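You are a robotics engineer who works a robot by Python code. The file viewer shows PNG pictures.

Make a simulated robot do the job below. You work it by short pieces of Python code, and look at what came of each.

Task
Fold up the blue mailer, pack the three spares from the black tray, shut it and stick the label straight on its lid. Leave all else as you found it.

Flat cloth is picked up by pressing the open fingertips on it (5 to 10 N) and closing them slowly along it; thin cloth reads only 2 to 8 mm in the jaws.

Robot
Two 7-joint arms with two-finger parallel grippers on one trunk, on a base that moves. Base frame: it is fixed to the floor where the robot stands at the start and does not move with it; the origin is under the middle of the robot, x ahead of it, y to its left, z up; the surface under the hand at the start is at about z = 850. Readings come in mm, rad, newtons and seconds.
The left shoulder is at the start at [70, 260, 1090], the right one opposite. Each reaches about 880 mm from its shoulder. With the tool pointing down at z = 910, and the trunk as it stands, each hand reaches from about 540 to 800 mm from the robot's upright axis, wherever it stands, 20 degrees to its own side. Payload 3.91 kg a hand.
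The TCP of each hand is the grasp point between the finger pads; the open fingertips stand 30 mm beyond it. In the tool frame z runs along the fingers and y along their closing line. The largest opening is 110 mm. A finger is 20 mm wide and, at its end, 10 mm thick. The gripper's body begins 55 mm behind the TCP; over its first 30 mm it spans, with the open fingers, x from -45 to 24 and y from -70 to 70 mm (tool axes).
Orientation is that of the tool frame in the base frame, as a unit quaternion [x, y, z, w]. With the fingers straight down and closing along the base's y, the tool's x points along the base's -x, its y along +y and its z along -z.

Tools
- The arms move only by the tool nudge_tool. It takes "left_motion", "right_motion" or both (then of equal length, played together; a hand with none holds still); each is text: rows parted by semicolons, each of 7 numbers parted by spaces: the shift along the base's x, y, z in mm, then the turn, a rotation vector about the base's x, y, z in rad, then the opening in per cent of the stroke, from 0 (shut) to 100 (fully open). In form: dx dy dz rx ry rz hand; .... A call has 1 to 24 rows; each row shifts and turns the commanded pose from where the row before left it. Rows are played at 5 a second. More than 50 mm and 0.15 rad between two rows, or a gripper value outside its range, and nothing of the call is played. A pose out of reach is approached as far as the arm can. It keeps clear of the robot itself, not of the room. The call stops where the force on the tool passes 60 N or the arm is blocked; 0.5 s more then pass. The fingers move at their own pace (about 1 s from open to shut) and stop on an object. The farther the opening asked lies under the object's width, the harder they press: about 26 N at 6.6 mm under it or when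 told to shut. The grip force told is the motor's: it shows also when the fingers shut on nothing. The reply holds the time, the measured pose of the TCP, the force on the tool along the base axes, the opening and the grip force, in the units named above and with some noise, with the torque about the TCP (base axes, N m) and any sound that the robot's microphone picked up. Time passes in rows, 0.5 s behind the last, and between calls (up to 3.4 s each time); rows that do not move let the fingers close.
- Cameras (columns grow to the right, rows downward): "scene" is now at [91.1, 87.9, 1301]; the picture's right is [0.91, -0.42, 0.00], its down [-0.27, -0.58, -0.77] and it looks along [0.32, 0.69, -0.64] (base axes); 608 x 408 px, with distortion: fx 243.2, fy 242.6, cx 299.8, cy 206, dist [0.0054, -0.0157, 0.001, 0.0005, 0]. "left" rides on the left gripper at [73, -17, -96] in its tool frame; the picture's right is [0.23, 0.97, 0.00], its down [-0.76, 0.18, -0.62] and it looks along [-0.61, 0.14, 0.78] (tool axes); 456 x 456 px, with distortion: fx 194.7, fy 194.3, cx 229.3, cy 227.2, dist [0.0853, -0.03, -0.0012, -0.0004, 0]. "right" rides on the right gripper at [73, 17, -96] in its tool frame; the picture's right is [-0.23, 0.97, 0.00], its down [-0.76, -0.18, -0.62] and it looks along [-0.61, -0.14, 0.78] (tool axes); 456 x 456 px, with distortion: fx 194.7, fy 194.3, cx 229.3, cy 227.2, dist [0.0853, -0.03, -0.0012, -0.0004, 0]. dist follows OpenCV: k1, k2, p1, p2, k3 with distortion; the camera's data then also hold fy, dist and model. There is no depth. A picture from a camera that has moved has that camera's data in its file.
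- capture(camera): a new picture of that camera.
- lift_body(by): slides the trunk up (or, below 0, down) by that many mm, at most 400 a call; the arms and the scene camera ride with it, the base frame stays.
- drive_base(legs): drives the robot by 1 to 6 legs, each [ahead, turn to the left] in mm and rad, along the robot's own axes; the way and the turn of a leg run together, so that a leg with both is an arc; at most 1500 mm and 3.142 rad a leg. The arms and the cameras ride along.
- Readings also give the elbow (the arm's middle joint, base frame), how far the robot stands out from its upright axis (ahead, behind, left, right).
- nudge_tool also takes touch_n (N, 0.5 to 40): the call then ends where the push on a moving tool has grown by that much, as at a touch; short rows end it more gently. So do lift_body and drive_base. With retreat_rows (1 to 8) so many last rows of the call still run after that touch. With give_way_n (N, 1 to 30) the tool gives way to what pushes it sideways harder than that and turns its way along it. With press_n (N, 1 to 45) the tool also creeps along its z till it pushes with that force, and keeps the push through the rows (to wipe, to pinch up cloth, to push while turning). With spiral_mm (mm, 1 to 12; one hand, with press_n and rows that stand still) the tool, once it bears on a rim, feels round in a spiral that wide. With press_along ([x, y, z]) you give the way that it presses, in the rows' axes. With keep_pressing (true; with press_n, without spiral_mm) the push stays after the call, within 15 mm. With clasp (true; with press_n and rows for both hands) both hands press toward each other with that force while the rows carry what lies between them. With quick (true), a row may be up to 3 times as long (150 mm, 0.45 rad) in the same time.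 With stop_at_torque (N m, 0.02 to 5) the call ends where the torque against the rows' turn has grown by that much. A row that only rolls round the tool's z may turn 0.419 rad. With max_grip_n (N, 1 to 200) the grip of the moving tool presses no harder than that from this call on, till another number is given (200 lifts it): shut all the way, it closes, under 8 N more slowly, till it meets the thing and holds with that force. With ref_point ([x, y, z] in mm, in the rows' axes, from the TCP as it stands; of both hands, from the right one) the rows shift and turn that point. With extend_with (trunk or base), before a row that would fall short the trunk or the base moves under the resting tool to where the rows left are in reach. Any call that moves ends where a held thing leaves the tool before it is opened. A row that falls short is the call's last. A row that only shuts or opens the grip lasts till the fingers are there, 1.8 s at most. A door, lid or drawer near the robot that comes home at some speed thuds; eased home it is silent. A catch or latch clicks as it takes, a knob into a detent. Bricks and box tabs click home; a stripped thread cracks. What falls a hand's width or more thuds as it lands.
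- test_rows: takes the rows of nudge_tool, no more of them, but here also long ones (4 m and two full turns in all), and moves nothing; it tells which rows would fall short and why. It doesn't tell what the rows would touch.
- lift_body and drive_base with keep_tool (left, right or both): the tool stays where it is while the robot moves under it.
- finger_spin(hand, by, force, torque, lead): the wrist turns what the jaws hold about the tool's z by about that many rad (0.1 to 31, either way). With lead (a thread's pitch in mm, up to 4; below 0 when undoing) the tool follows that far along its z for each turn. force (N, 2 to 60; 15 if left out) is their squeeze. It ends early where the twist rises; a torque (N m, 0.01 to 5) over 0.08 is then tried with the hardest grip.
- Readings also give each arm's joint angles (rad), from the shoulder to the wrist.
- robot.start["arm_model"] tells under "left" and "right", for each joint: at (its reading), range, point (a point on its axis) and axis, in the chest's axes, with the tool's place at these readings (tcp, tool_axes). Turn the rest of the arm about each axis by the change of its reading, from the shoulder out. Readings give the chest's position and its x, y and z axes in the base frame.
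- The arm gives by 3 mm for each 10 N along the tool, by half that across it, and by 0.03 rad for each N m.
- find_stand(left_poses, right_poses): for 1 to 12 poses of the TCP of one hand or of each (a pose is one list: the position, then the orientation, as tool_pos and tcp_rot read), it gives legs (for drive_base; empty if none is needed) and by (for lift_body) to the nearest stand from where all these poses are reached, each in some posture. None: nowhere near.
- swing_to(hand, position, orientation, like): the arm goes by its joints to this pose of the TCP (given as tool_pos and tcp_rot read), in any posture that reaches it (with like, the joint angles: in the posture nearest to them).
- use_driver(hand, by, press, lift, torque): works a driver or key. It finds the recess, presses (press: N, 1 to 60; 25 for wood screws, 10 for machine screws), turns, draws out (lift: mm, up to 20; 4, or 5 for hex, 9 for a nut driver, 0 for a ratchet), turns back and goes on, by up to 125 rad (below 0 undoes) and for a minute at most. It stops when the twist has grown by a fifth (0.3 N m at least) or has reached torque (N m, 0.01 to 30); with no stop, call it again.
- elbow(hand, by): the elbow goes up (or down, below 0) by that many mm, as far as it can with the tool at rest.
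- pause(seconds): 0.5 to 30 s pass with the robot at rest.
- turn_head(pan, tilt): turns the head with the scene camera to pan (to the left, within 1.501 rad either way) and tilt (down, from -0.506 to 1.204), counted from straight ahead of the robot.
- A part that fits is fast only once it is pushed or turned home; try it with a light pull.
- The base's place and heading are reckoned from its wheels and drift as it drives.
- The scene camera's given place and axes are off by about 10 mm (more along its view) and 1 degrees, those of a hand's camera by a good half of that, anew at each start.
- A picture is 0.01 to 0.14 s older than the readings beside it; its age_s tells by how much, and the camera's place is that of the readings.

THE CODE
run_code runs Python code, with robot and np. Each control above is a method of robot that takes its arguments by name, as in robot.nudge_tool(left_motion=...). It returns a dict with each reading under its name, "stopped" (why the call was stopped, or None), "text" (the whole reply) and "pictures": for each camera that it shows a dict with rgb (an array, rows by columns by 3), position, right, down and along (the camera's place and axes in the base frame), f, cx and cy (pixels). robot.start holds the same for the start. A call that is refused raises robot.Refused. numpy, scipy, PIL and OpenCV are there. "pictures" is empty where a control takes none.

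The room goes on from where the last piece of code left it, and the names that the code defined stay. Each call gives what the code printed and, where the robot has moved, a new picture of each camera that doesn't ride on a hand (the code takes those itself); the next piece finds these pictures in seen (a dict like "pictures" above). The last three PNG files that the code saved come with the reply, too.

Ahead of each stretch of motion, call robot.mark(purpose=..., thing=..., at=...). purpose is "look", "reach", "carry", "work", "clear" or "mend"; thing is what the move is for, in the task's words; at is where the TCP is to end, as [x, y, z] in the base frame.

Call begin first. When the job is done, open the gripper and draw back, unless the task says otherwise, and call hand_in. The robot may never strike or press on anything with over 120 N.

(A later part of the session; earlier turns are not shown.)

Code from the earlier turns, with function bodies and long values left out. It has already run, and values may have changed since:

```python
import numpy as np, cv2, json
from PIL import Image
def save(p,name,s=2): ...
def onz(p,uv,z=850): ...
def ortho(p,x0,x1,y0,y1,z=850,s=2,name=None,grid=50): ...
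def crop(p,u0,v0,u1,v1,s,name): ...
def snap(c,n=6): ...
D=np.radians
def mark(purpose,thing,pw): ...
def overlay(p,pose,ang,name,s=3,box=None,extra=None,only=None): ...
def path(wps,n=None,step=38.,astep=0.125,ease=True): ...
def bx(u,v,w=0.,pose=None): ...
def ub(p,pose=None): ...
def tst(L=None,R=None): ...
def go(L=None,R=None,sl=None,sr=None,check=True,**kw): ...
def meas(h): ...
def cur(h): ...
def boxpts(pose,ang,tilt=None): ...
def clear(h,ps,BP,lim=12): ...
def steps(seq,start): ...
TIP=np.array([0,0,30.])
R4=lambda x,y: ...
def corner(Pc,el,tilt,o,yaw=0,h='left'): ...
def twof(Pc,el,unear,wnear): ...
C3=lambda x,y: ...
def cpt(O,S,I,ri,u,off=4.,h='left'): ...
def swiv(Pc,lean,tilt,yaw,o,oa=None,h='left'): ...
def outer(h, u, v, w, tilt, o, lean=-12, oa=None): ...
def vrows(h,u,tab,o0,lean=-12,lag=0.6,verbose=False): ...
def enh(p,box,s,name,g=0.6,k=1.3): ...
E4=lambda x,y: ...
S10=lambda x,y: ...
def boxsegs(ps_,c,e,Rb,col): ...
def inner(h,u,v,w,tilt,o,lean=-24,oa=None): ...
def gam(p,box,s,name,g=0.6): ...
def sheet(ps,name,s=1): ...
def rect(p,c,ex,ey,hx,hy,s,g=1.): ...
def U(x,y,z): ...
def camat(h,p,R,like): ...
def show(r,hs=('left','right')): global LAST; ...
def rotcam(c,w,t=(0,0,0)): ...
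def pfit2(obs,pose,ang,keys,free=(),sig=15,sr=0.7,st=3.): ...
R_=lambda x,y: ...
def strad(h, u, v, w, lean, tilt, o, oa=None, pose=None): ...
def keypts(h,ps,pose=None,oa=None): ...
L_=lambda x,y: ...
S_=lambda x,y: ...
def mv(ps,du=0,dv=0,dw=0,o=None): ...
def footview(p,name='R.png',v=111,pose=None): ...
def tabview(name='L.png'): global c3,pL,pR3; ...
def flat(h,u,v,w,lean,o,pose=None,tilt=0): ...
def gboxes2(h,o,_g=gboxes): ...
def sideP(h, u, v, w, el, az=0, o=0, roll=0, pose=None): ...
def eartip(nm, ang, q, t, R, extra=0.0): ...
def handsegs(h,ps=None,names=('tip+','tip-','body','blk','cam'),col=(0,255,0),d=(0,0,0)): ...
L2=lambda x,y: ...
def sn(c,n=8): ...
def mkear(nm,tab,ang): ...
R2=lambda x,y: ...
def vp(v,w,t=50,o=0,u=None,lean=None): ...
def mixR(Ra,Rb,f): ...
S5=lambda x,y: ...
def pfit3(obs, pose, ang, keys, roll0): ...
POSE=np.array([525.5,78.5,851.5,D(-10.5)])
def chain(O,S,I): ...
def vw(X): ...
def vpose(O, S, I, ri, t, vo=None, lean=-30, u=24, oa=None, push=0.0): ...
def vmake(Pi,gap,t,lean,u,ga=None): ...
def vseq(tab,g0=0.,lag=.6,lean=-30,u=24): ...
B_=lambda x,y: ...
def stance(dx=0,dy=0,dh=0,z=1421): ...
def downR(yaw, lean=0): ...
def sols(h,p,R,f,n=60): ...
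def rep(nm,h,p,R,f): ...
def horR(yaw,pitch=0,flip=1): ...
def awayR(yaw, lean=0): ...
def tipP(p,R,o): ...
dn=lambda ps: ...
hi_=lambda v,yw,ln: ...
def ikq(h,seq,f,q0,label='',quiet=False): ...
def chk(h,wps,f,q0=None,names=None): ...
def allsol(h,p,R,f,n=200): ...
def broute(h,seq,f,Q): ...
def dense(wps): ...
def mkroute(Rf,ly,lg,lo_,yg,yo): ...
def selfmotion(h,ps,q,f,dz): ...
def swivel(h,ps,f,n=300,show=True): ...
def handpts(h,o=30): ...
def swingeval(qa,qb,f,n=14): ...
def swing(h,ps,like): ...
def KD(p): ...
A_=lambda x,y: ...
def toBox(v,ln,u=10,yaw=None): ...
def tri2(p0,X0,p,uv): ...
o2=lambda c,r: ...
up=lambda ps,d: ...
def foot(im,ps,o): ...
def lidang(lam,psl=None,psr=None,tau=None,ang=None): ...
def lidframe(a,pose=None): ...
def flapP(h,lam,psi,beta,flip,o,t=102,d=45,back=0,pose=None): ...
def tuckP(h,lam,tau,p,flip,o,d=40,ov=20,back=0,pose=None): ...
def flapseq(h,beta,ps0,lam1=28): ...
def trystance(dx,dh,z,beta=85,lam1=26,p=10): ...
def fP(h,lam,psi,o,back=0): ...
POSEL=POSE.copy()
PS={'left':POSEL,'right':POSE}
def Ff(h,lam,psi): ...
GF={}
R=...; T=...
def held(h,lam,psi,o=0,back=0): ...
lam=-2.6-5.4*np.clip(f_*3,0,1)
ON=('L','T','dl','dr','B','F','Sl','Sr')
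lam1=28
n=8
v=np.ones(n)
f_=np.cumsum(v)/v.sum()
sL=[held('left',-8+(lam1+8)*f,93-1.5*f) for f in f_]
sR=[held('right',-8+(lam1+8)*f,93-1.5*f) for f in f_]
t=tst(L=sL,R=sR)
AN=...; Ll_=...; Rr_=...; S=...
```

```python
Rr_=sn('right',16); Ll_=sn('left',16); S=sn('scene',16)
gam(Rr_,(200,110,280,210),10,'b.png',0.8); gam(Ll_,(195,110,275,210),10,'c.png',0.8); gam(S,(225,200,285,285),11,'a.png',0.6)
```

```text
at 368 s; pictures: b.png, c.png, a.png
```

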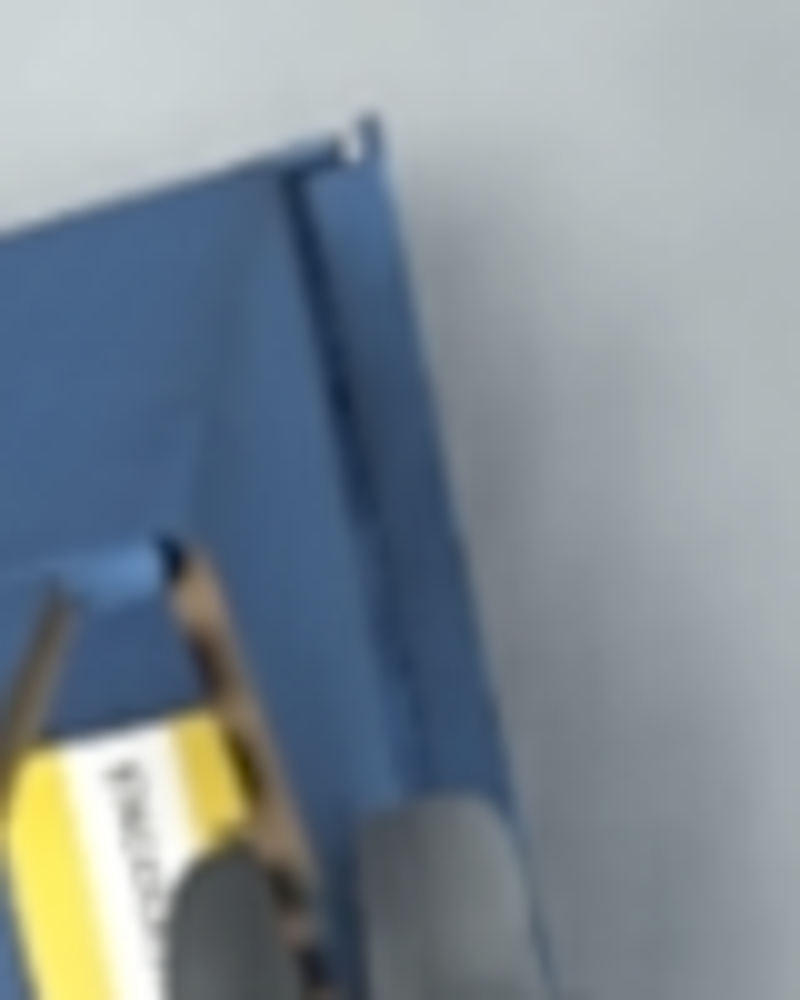

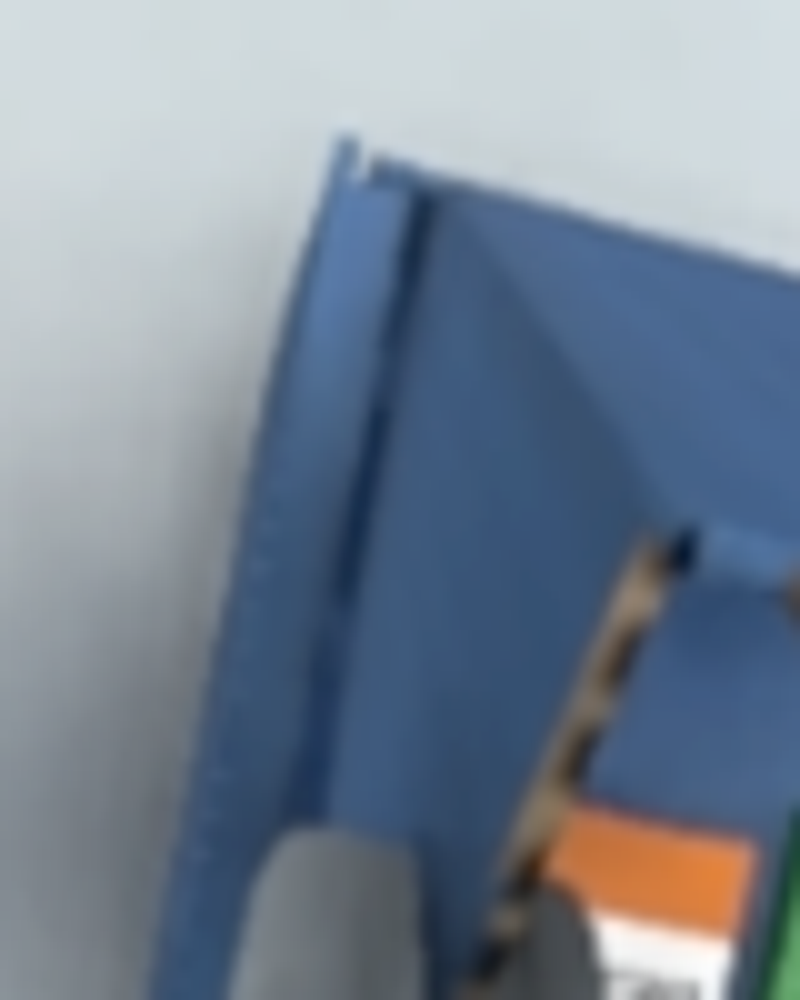

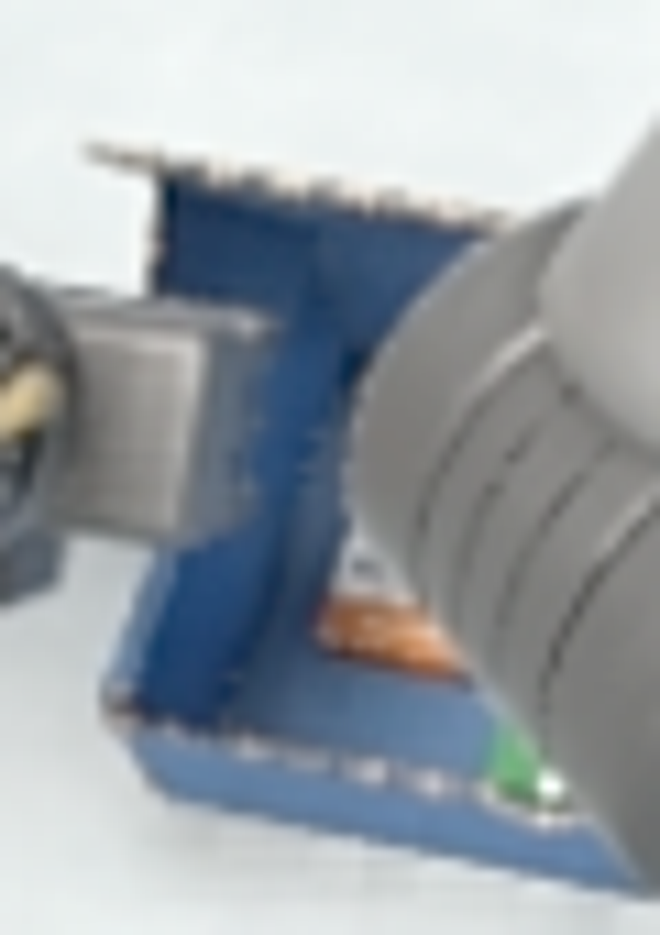

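```python
print('R spike',ub(onz(Rr_,(236.7,121),851.5+78.5)[0]).round(1),' L spike',ub(onz(Ll_,(229.2,123.3),851.5+78.5)[0]).round(1))
print('R hinge end',ub(onz(Rr_,(233.5,124),851.5+77)[0]).round(1),' L hinge end',ub(onz(Ll_,(231.8,125.7),851.5+77)[0]).round(1))
gam(Ll_,(270,240,410,320),8,'c.png',0.8); gam(Rr_,(120,250,220,310),10,'b.png',0.8)
a=ortho(Ll_,420,520,-60,120,z=851.5+76,s=5,grid=20); Image.fromarray(a).save('a.png')
for uv in ((680,575),(720,580),(768,588),(600,561)): print(ub(onz(Ll_,R2(*uv),851.5+76)[0]).round(1))
for uv in ((285,572),(380,552)): print(ub(onz(Rr_,R2(*uv),851.5+76)[0]).round(1))
```

```text
R spike [  84.4 -115.6   78.5]  L spike [ 83.4 125.3  78.5]
R hinge end [  83.1 -111.7   77. ]  L hinge end [ 82.5 122.   77. ]
[-72.7 -54.9  76. ]
[-71.2 -82.6  76. ]
[ -70.6 -117.1   76. ]
[-73.2  -0.3  76. ]
[-76.5  39.8  76. ]
[-74.3 -23.7  76. ]
at 368 s; pictures: c.png, b.png, a.png
```

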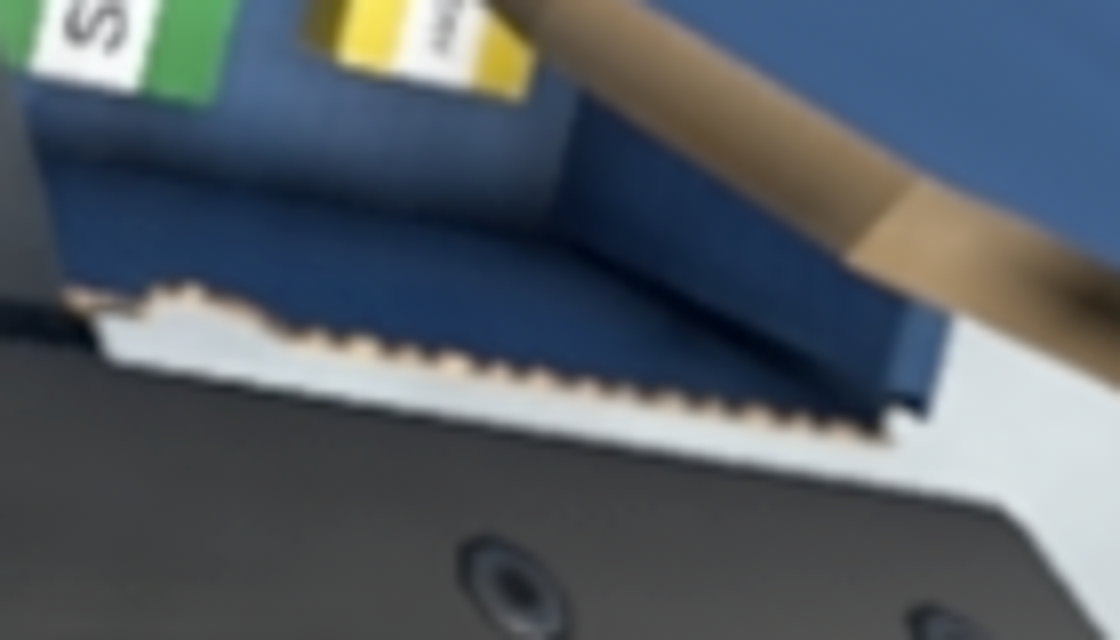

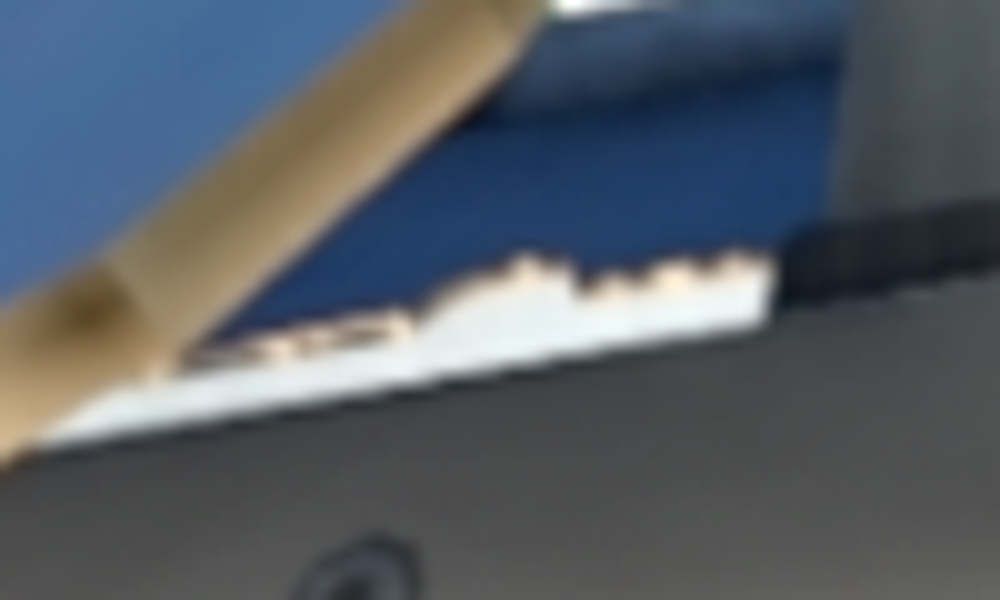

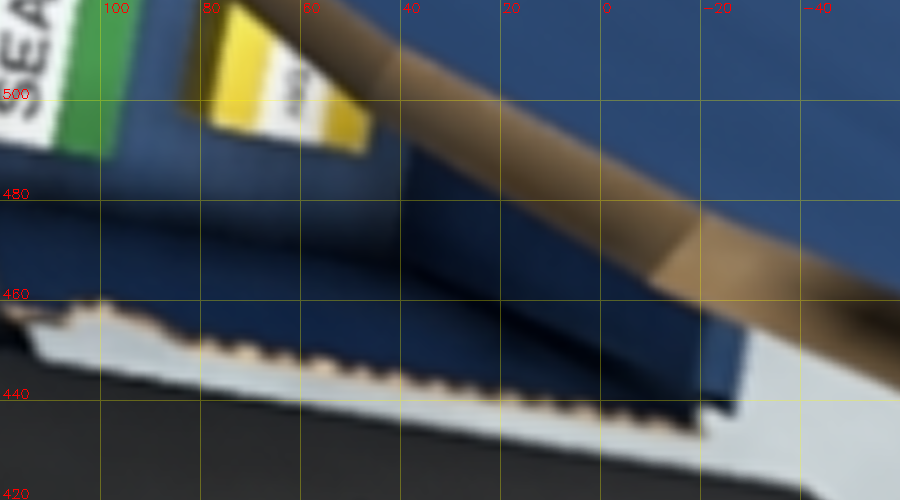

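```python
POSE[:3]=bx(7,2.7,0); POSEL=POSE.copy(); POSEL[:3]=bx(0,2,0); PS={'left':POSEL,'right':POSE}
AN['B']=90.8; AN['F']=85.5; lam1=27.1; AN=lidang(lam1,91.5,91.5,0)
BP=boxpts(POSEL,AN)
overlay(Ll_,POSEL,AN,'c.png',s=2,only=ON)
PT=10
cL=cur('left')
def tP(lam,tau,o,back=0,d=40,ov=20): return tuckP('left',lam,tau,PT,1,o,d=d,ov=ov,back=back,pose=POSEL)
H,er_,ev_,en_=lidframe(AN,POSEL)
o0=(cL[0],cL[1],16); off=(cL[0]-34*cL[1][:,2]+6*ev_,cL[1],20); t0=tP(lam1,0,27,back=48)
midL=tipP(H+170*er_+148*ev_+32*en_,mixR(cL[1],t0[1],.4),24)
wL=[o0,off,midL,t0]
sL=[o0,o0]+path(wL,step=30,astep=0.135)
print(len(sL),steps(sL,cL))
for b in sL: print(ub(b[0]+b[1]@TIP).round(0),ub(b[0]-250*b[1][:,2]).round(0),clear('left',b,BP,lim=16))
q=chk('left',wL+[tP(lam1,0,27)],LAST)
print(tst(L=sL[:24]))
```

```text
24 (np.float64(19.35621092482029), 0.11580768442808027)
[-12. 107. 153.] [-166.  107.  387.] table 148(tip-) tip-/dl:5 fing-/dl:9 tip+/dl:9 fing+/dl:12
[-12. 107. 153.] [-166.  107.  387.] table 148(tip-) tip-/dl:5 fing-/dl:9 tip+/dl:9 fing+/dl:12
[-22. 109. 167.] [-176.  110.  401.] table 162(tip-) tip+/dl:8 tip-/dl:8
[-32. 114. 182.] [-182.  118.  419.] table 178(tip-) tip+/dl:14
[-34. 119. 189.] [-167.  144.  434.] table 183(tip-) 
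[-35. 126. 195.] [-150.  171.  446.] table 188(tip-) 
[-35. 133. 200.] [-133.  199.  453.] table 192(tip-) 
[-34. 140. 204.] [-116.  227.  457.] table 195(tip-) 
[-33. 145. 207.] [-98. 254. 457.] table 198(tip-) 
[-32. 149. 210.] [-81. 279. 453.] table 200(tip-) 
[-31. 150. 212.] [-64. 302. 446.] table 201(tip-) 
[-30. 149. 214.] [-49. 321. 435.] table 200(tip-) 
[-29. 148. 216.] [-35. 338. 421.] table 200(tip-) 
[-27. 146. 217.] [-23. 354. 405.] table 200(tip-) 
[-26. 145. 220.] [-12. 369. 387.] table 201(tip-) 
[-24. 143. 222.] [ -2. 382. 367.] table 202(tip-) 
[-23. 142. 224.] [  6. 393. 346.] table 203(cam) 
[-21. 141. 227.] [ 12. 402. 323.] table 187(cam) 
[-19. 139. 230.] [ 16. 408. 300.] table 172(cam) 
[-17. 138. 233.] [ 18. 413. 276.] table 158(cam) 
[-14. 137. 235.] [ 19. 414. 251.] table 144(cam) 
[-12. 135. 238.] [ 17. 414. 227.] table 133(cam) 
[-10. 134. 240.] [ 15. 411. 207.] table 124(cam) 
[ -9. 134. 241.] [ 14. 409. 198.] table 120(cam) 
  0        q [ 1.5   0.49 -2.11  2.35 -1.22 -1.02  0.09] err 0.0 margin 0.16(j4) dq 0.27  elbow [ 492.  416. 1379.]
  1        q [ 1.45  1.   -1.83  1.95 -0.77  0.21 -0.48] err 0.0 margin 0.18(j4) dq 0.27  elbow [ 375.  564. 1385.]
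  2        q [ 0.96  0.76 -1.52  1.13 -0.64  1.49 -0.09] err 0.0 margin 0.52(j6) dq 0.14  elbow [ 390.  501. 1251.]
  3        q [ 0.86  0.75 -1.34  1.28 -0.68  1.31 -0.05] err 0.0 margin 0.61(j6) dq 0.09  elbow [ 378.  498. 1232.]
every row is in reach
at 368 s; pictures: scene, c.png
```

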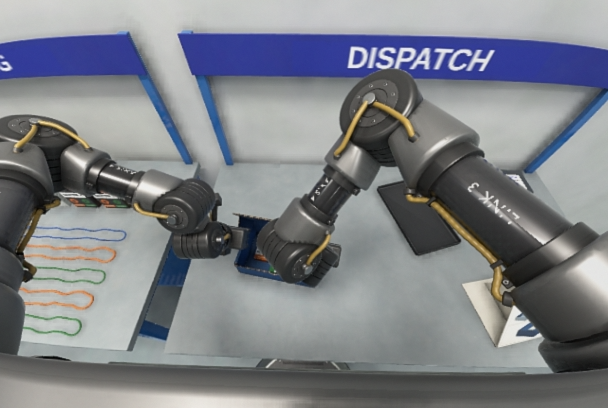

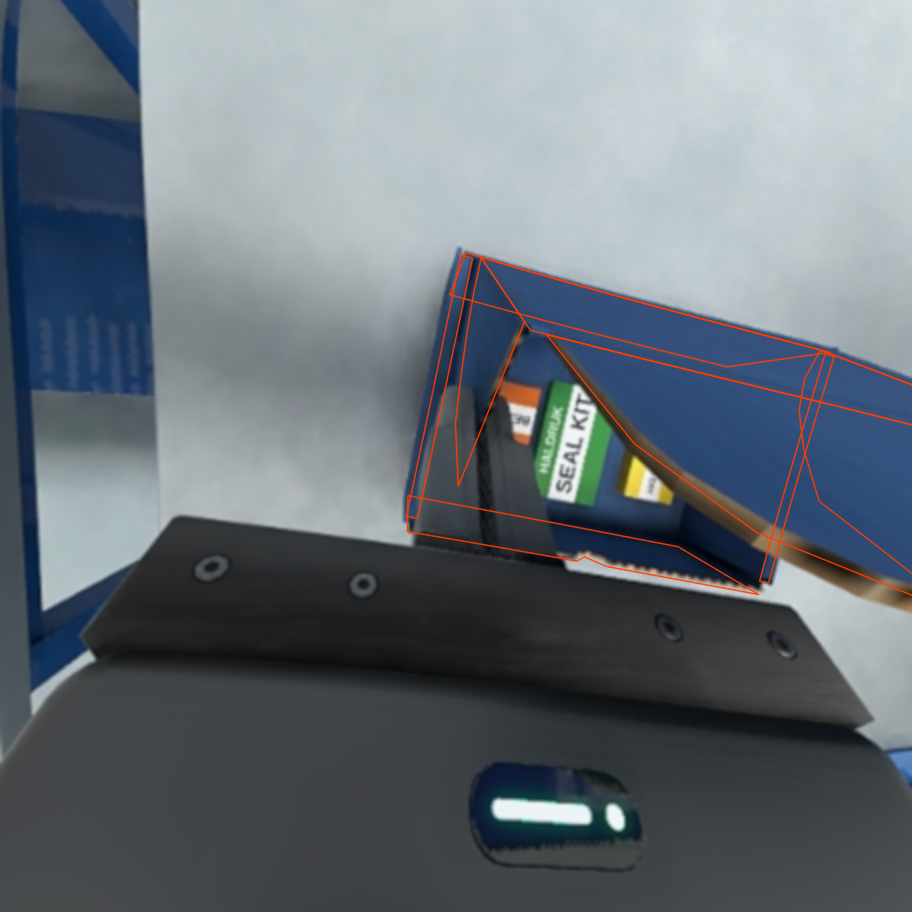

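```python
mark('reach','tuck of the lid',t0[0])
r=go(L=sL,max_grip_n=20)
S=sn('scene',12); Rr_=sn('right',8); Ll_=sn('left',8)
overlay(S,POSE,AN,'a.png',s=5,box=(150,150,370,300),only=ON); overlay(Rr_,POSE,AN,'b.png',s=2,only=ON); overlay(Ll_,POSEL,AN,'c.png',s=2,only=ON,extra=handsegs('left',names=('tip+','tip-')))
```

```text
t 373.6 stopped: None chest z 1415.4
  L [ 558.9  242.3 1088. ] z [-0.251 -0.954  0.163] y [ 0.877 -0.153  0.456] F [-1.2 -0.2  1.2] M [ 0.    0.03 -0.03] op 29.5 0.0 q [ 0.95  0.77 -1.5   1.14 -0.64  1.49 -0.09]
  R [ 487.   -26.4 1028.6] z [ 0.535 -0.092 -0.84 ] y [-0.191 -0.981 -0.015] F [-0.9  0.8  2.8] M [-0.11 -0.06  0.03] op 2.5 13.5 q [ 1.6  -0.37 -2.29  2.   -1.4  -0.58  1.11]
at 374 s; pictures: scene, a.png, b.png, c.png
```

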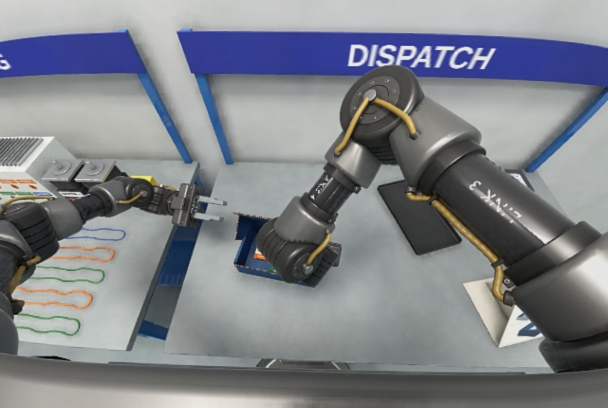

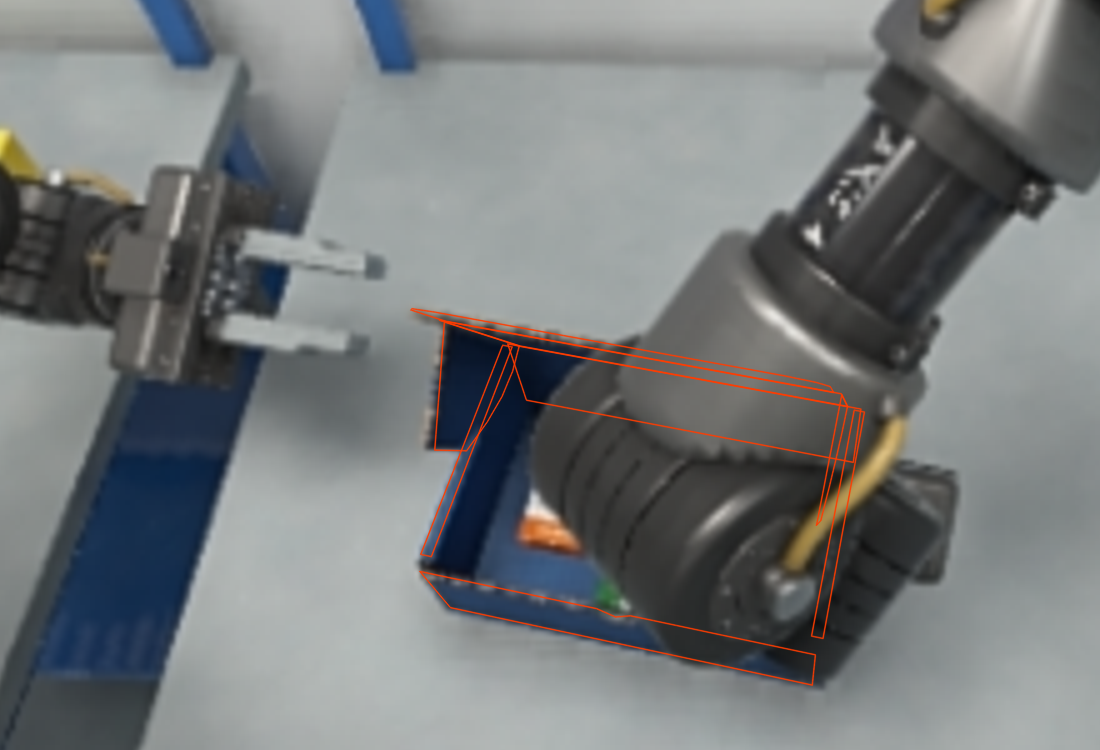

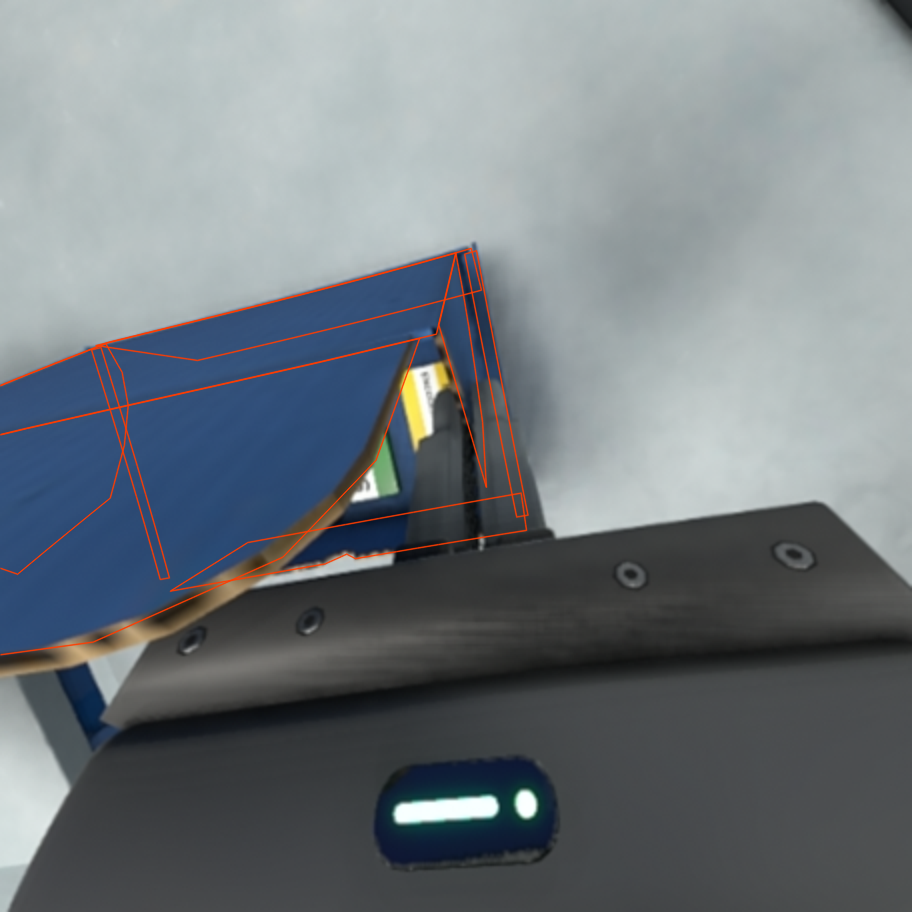

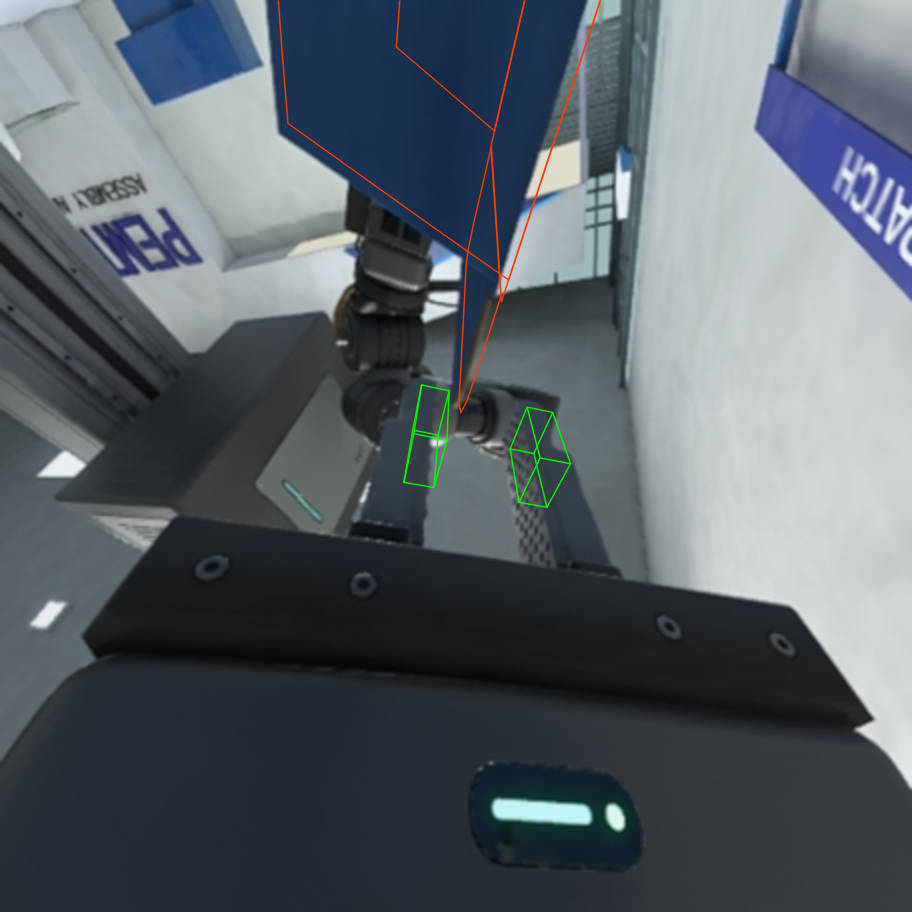

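```python
r=robot.capture(camera='left'); print([k for k in r.keys()][:12])
try: show(r)
except Exception as e: print('no readings',e)
Ll_=sn('left',12)
def handFromCam(p,h):
    # tool pose that belongs to an (uncalibrated) hand picture
    loc=np.array([73,-17 if h=='left' else 17,-96.]); s=1 if h=='left' else -1
    return loc
overlay(Ll_,POSEL,AN,'c.png',s=5,only=ON,extra=handsegs('left',names=('tip+','tip-')),box=(120,0,320,260))
gam(Ll_,(120,0,320,260),5,'b.png',0.6)
raw=snap('left',1); T,R,o=meas('left'); print((raw['position']-(T+R@np.array([73,-17,-96.]))).round(1))
```

```text
['stopped', 'text', 'taken', 'pictures']
no readings 'time_s'
Traceback (most recent call last):
  File "code273", line 9, in <module>
    overlay(Ll_,POSEL,AN,'c.png',s=5,only=ON,extra=handsegs('left',names=('tip+','tip-')),box=(120,0,320,260))
                                                   ~~~~~~~~^^^^^^^^^^^^^^^^^^^^^^^^^^^^^^
  File "code180", line 2, in handsegs
    T,R,o=meas(h) if ps is None else ps; o=LAST[h+'_opening']/1.1 if ps is None else o; out=[]
          ~~~~^^^
  File "code39", line 3, in meas
    p,R=poseW(LAST,h); return (p,R,OP[h])
        ~~~~~^^^^^^^^
  File "code11", line 9, in poseW
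    def poseW(r,h): return b2w(r[h+'_tool_pos']), WR.T@Rot.from_quat(r[h+'_tcp_rot']).as_matrix()
                               ~^^^^^^^^^^^^^^^
KeyError: 'left_tool_pos'
at 374 s; pictures: none, as the robot has not moved
```

```python
r=robot.pause(seconds=0.5); show(r)
Ll_=sn('left',12)
overlay(Ll_,POSEL,AN,'c.png',s=5,only=ON,extra=handsegs('left',names=('tip+','tip-')),box=(120,0,320,260))
gam(Ll_,(120,0,320,260),5,'b.png',0.6)
raw=snap('left',1); T,R,o=meas('left'); print((raw['position']-(T+R@np.array([73,-17,-96.]))).round(1), (T-t0[0]).round(1))
```

```text
t 374.1 stopped: None chest z 1415.5
  L [ 558.5  242.2 1088.3] z [-0.252 -0.954  0.162] y [ 0.876 -0.154  0.457] F [0.3 0.4 0.2] M [-0.    0.02  0.01] op 29.5 0.1 q [ 0.95  0.77 -1.5   1.14 -0.64  1.49 -0.09]
  R [ 487.   -26.4 1028.6] z [ 0.535 -0.092 -0.84 ] y [-0.191 -0.981 -0.015] F [-1.1  2.4  3.4] M [-0.1  -0.03  0.07] op 2.5 13.1 q [ 1.6  -0.37 -2.29  2.   -1.4  -0.58  1.11]
[-2.3 -0.2 -1.7] [2.1 1.6 0.3]
at 374 s; pictures: scene, c.png, b.png
```

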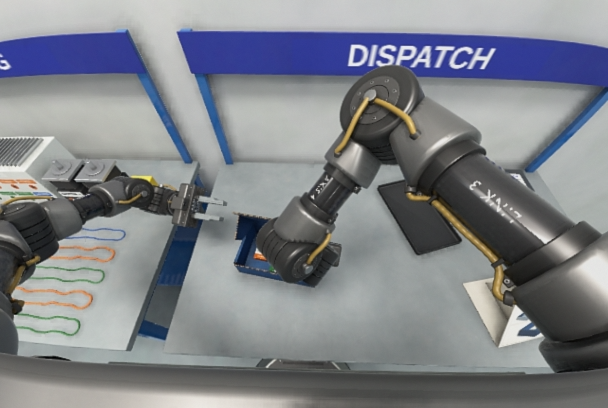

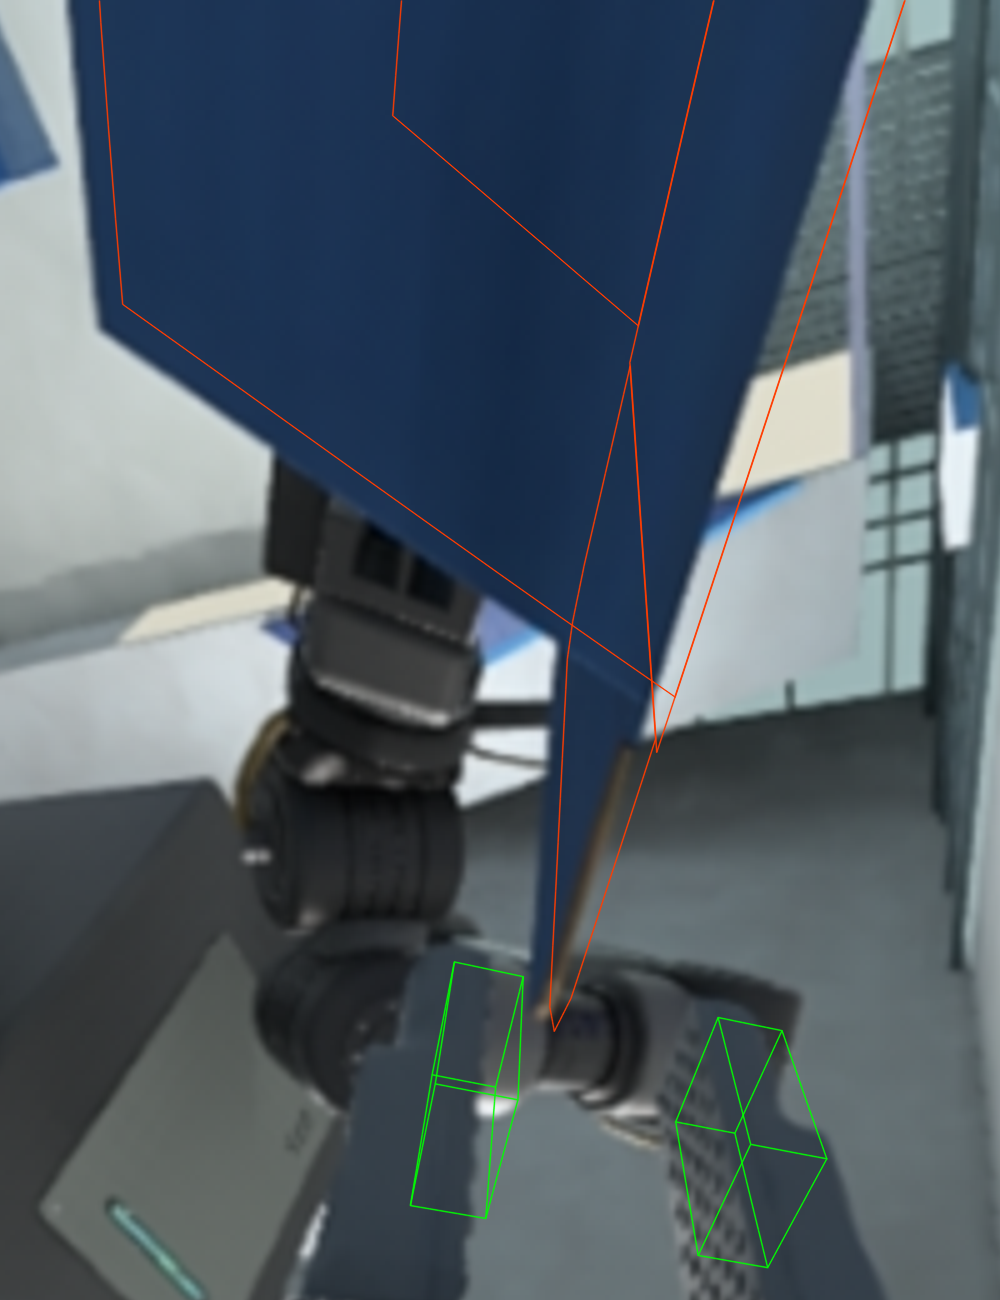

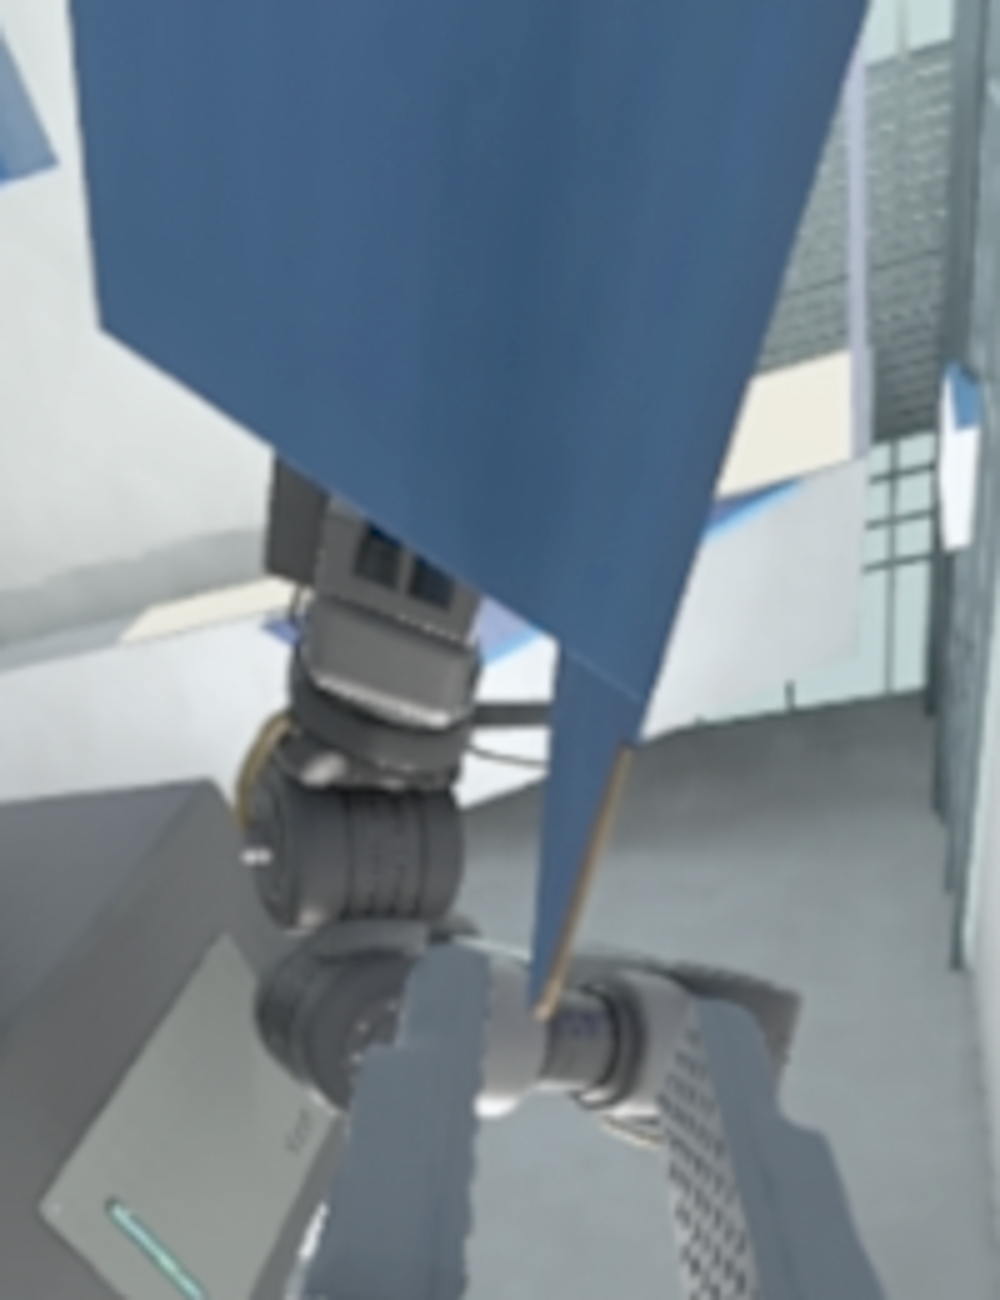

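```python
g=tP(lam1,0,22,d=43)
sL=path([cur('left'),tP(lam1,0,26,d=43,back=24),g],n=5)+[(g[0],g[1],0)]*4
mark('reach','tuck of the lid',g[0])
r=go(L=sL,max_grip_n=20)
Ll_=sn('left',12); Rr_=sn('right',8)
overlay(Ll_,POSEL,AN,'c.png',s=5,only=ON,extra=handsegs('left',names=('tip+','tip-')),box=(100,0,320,260))
gam(Ll_,(100,0,320,260),5,'b.png',0.6); save(Rr_,'a.png',2)
```

```text
t 377.4 stopped: None chest z 1415.5
  L [ 541.1  194.6 1097. ] z [-0.256 -0.954  0.154] y [ 0.872 -0.159  0.462] F [1.9 1.7 2.6] M [ 0.02 -0.14  0.06] op 1.9 20.3 q [ 0.85  0.77 -1.32  1.32 -0.67  1.29 -0.03]
  R [ 486.8  -26.4 1028.3] z [ 0.536 -0.091 -0.84 ] y [-0.189 -0.982 -0.014] F [-2.   0.1  1.4] M [-0.15 -0.11  0.03] op 2.5 14.1 q [ 1.6  -0.37 -2.29  2.   -1.4  -0.59  1.11]
at 377 s; pictures: scene, c.png, b.png, a.png
```

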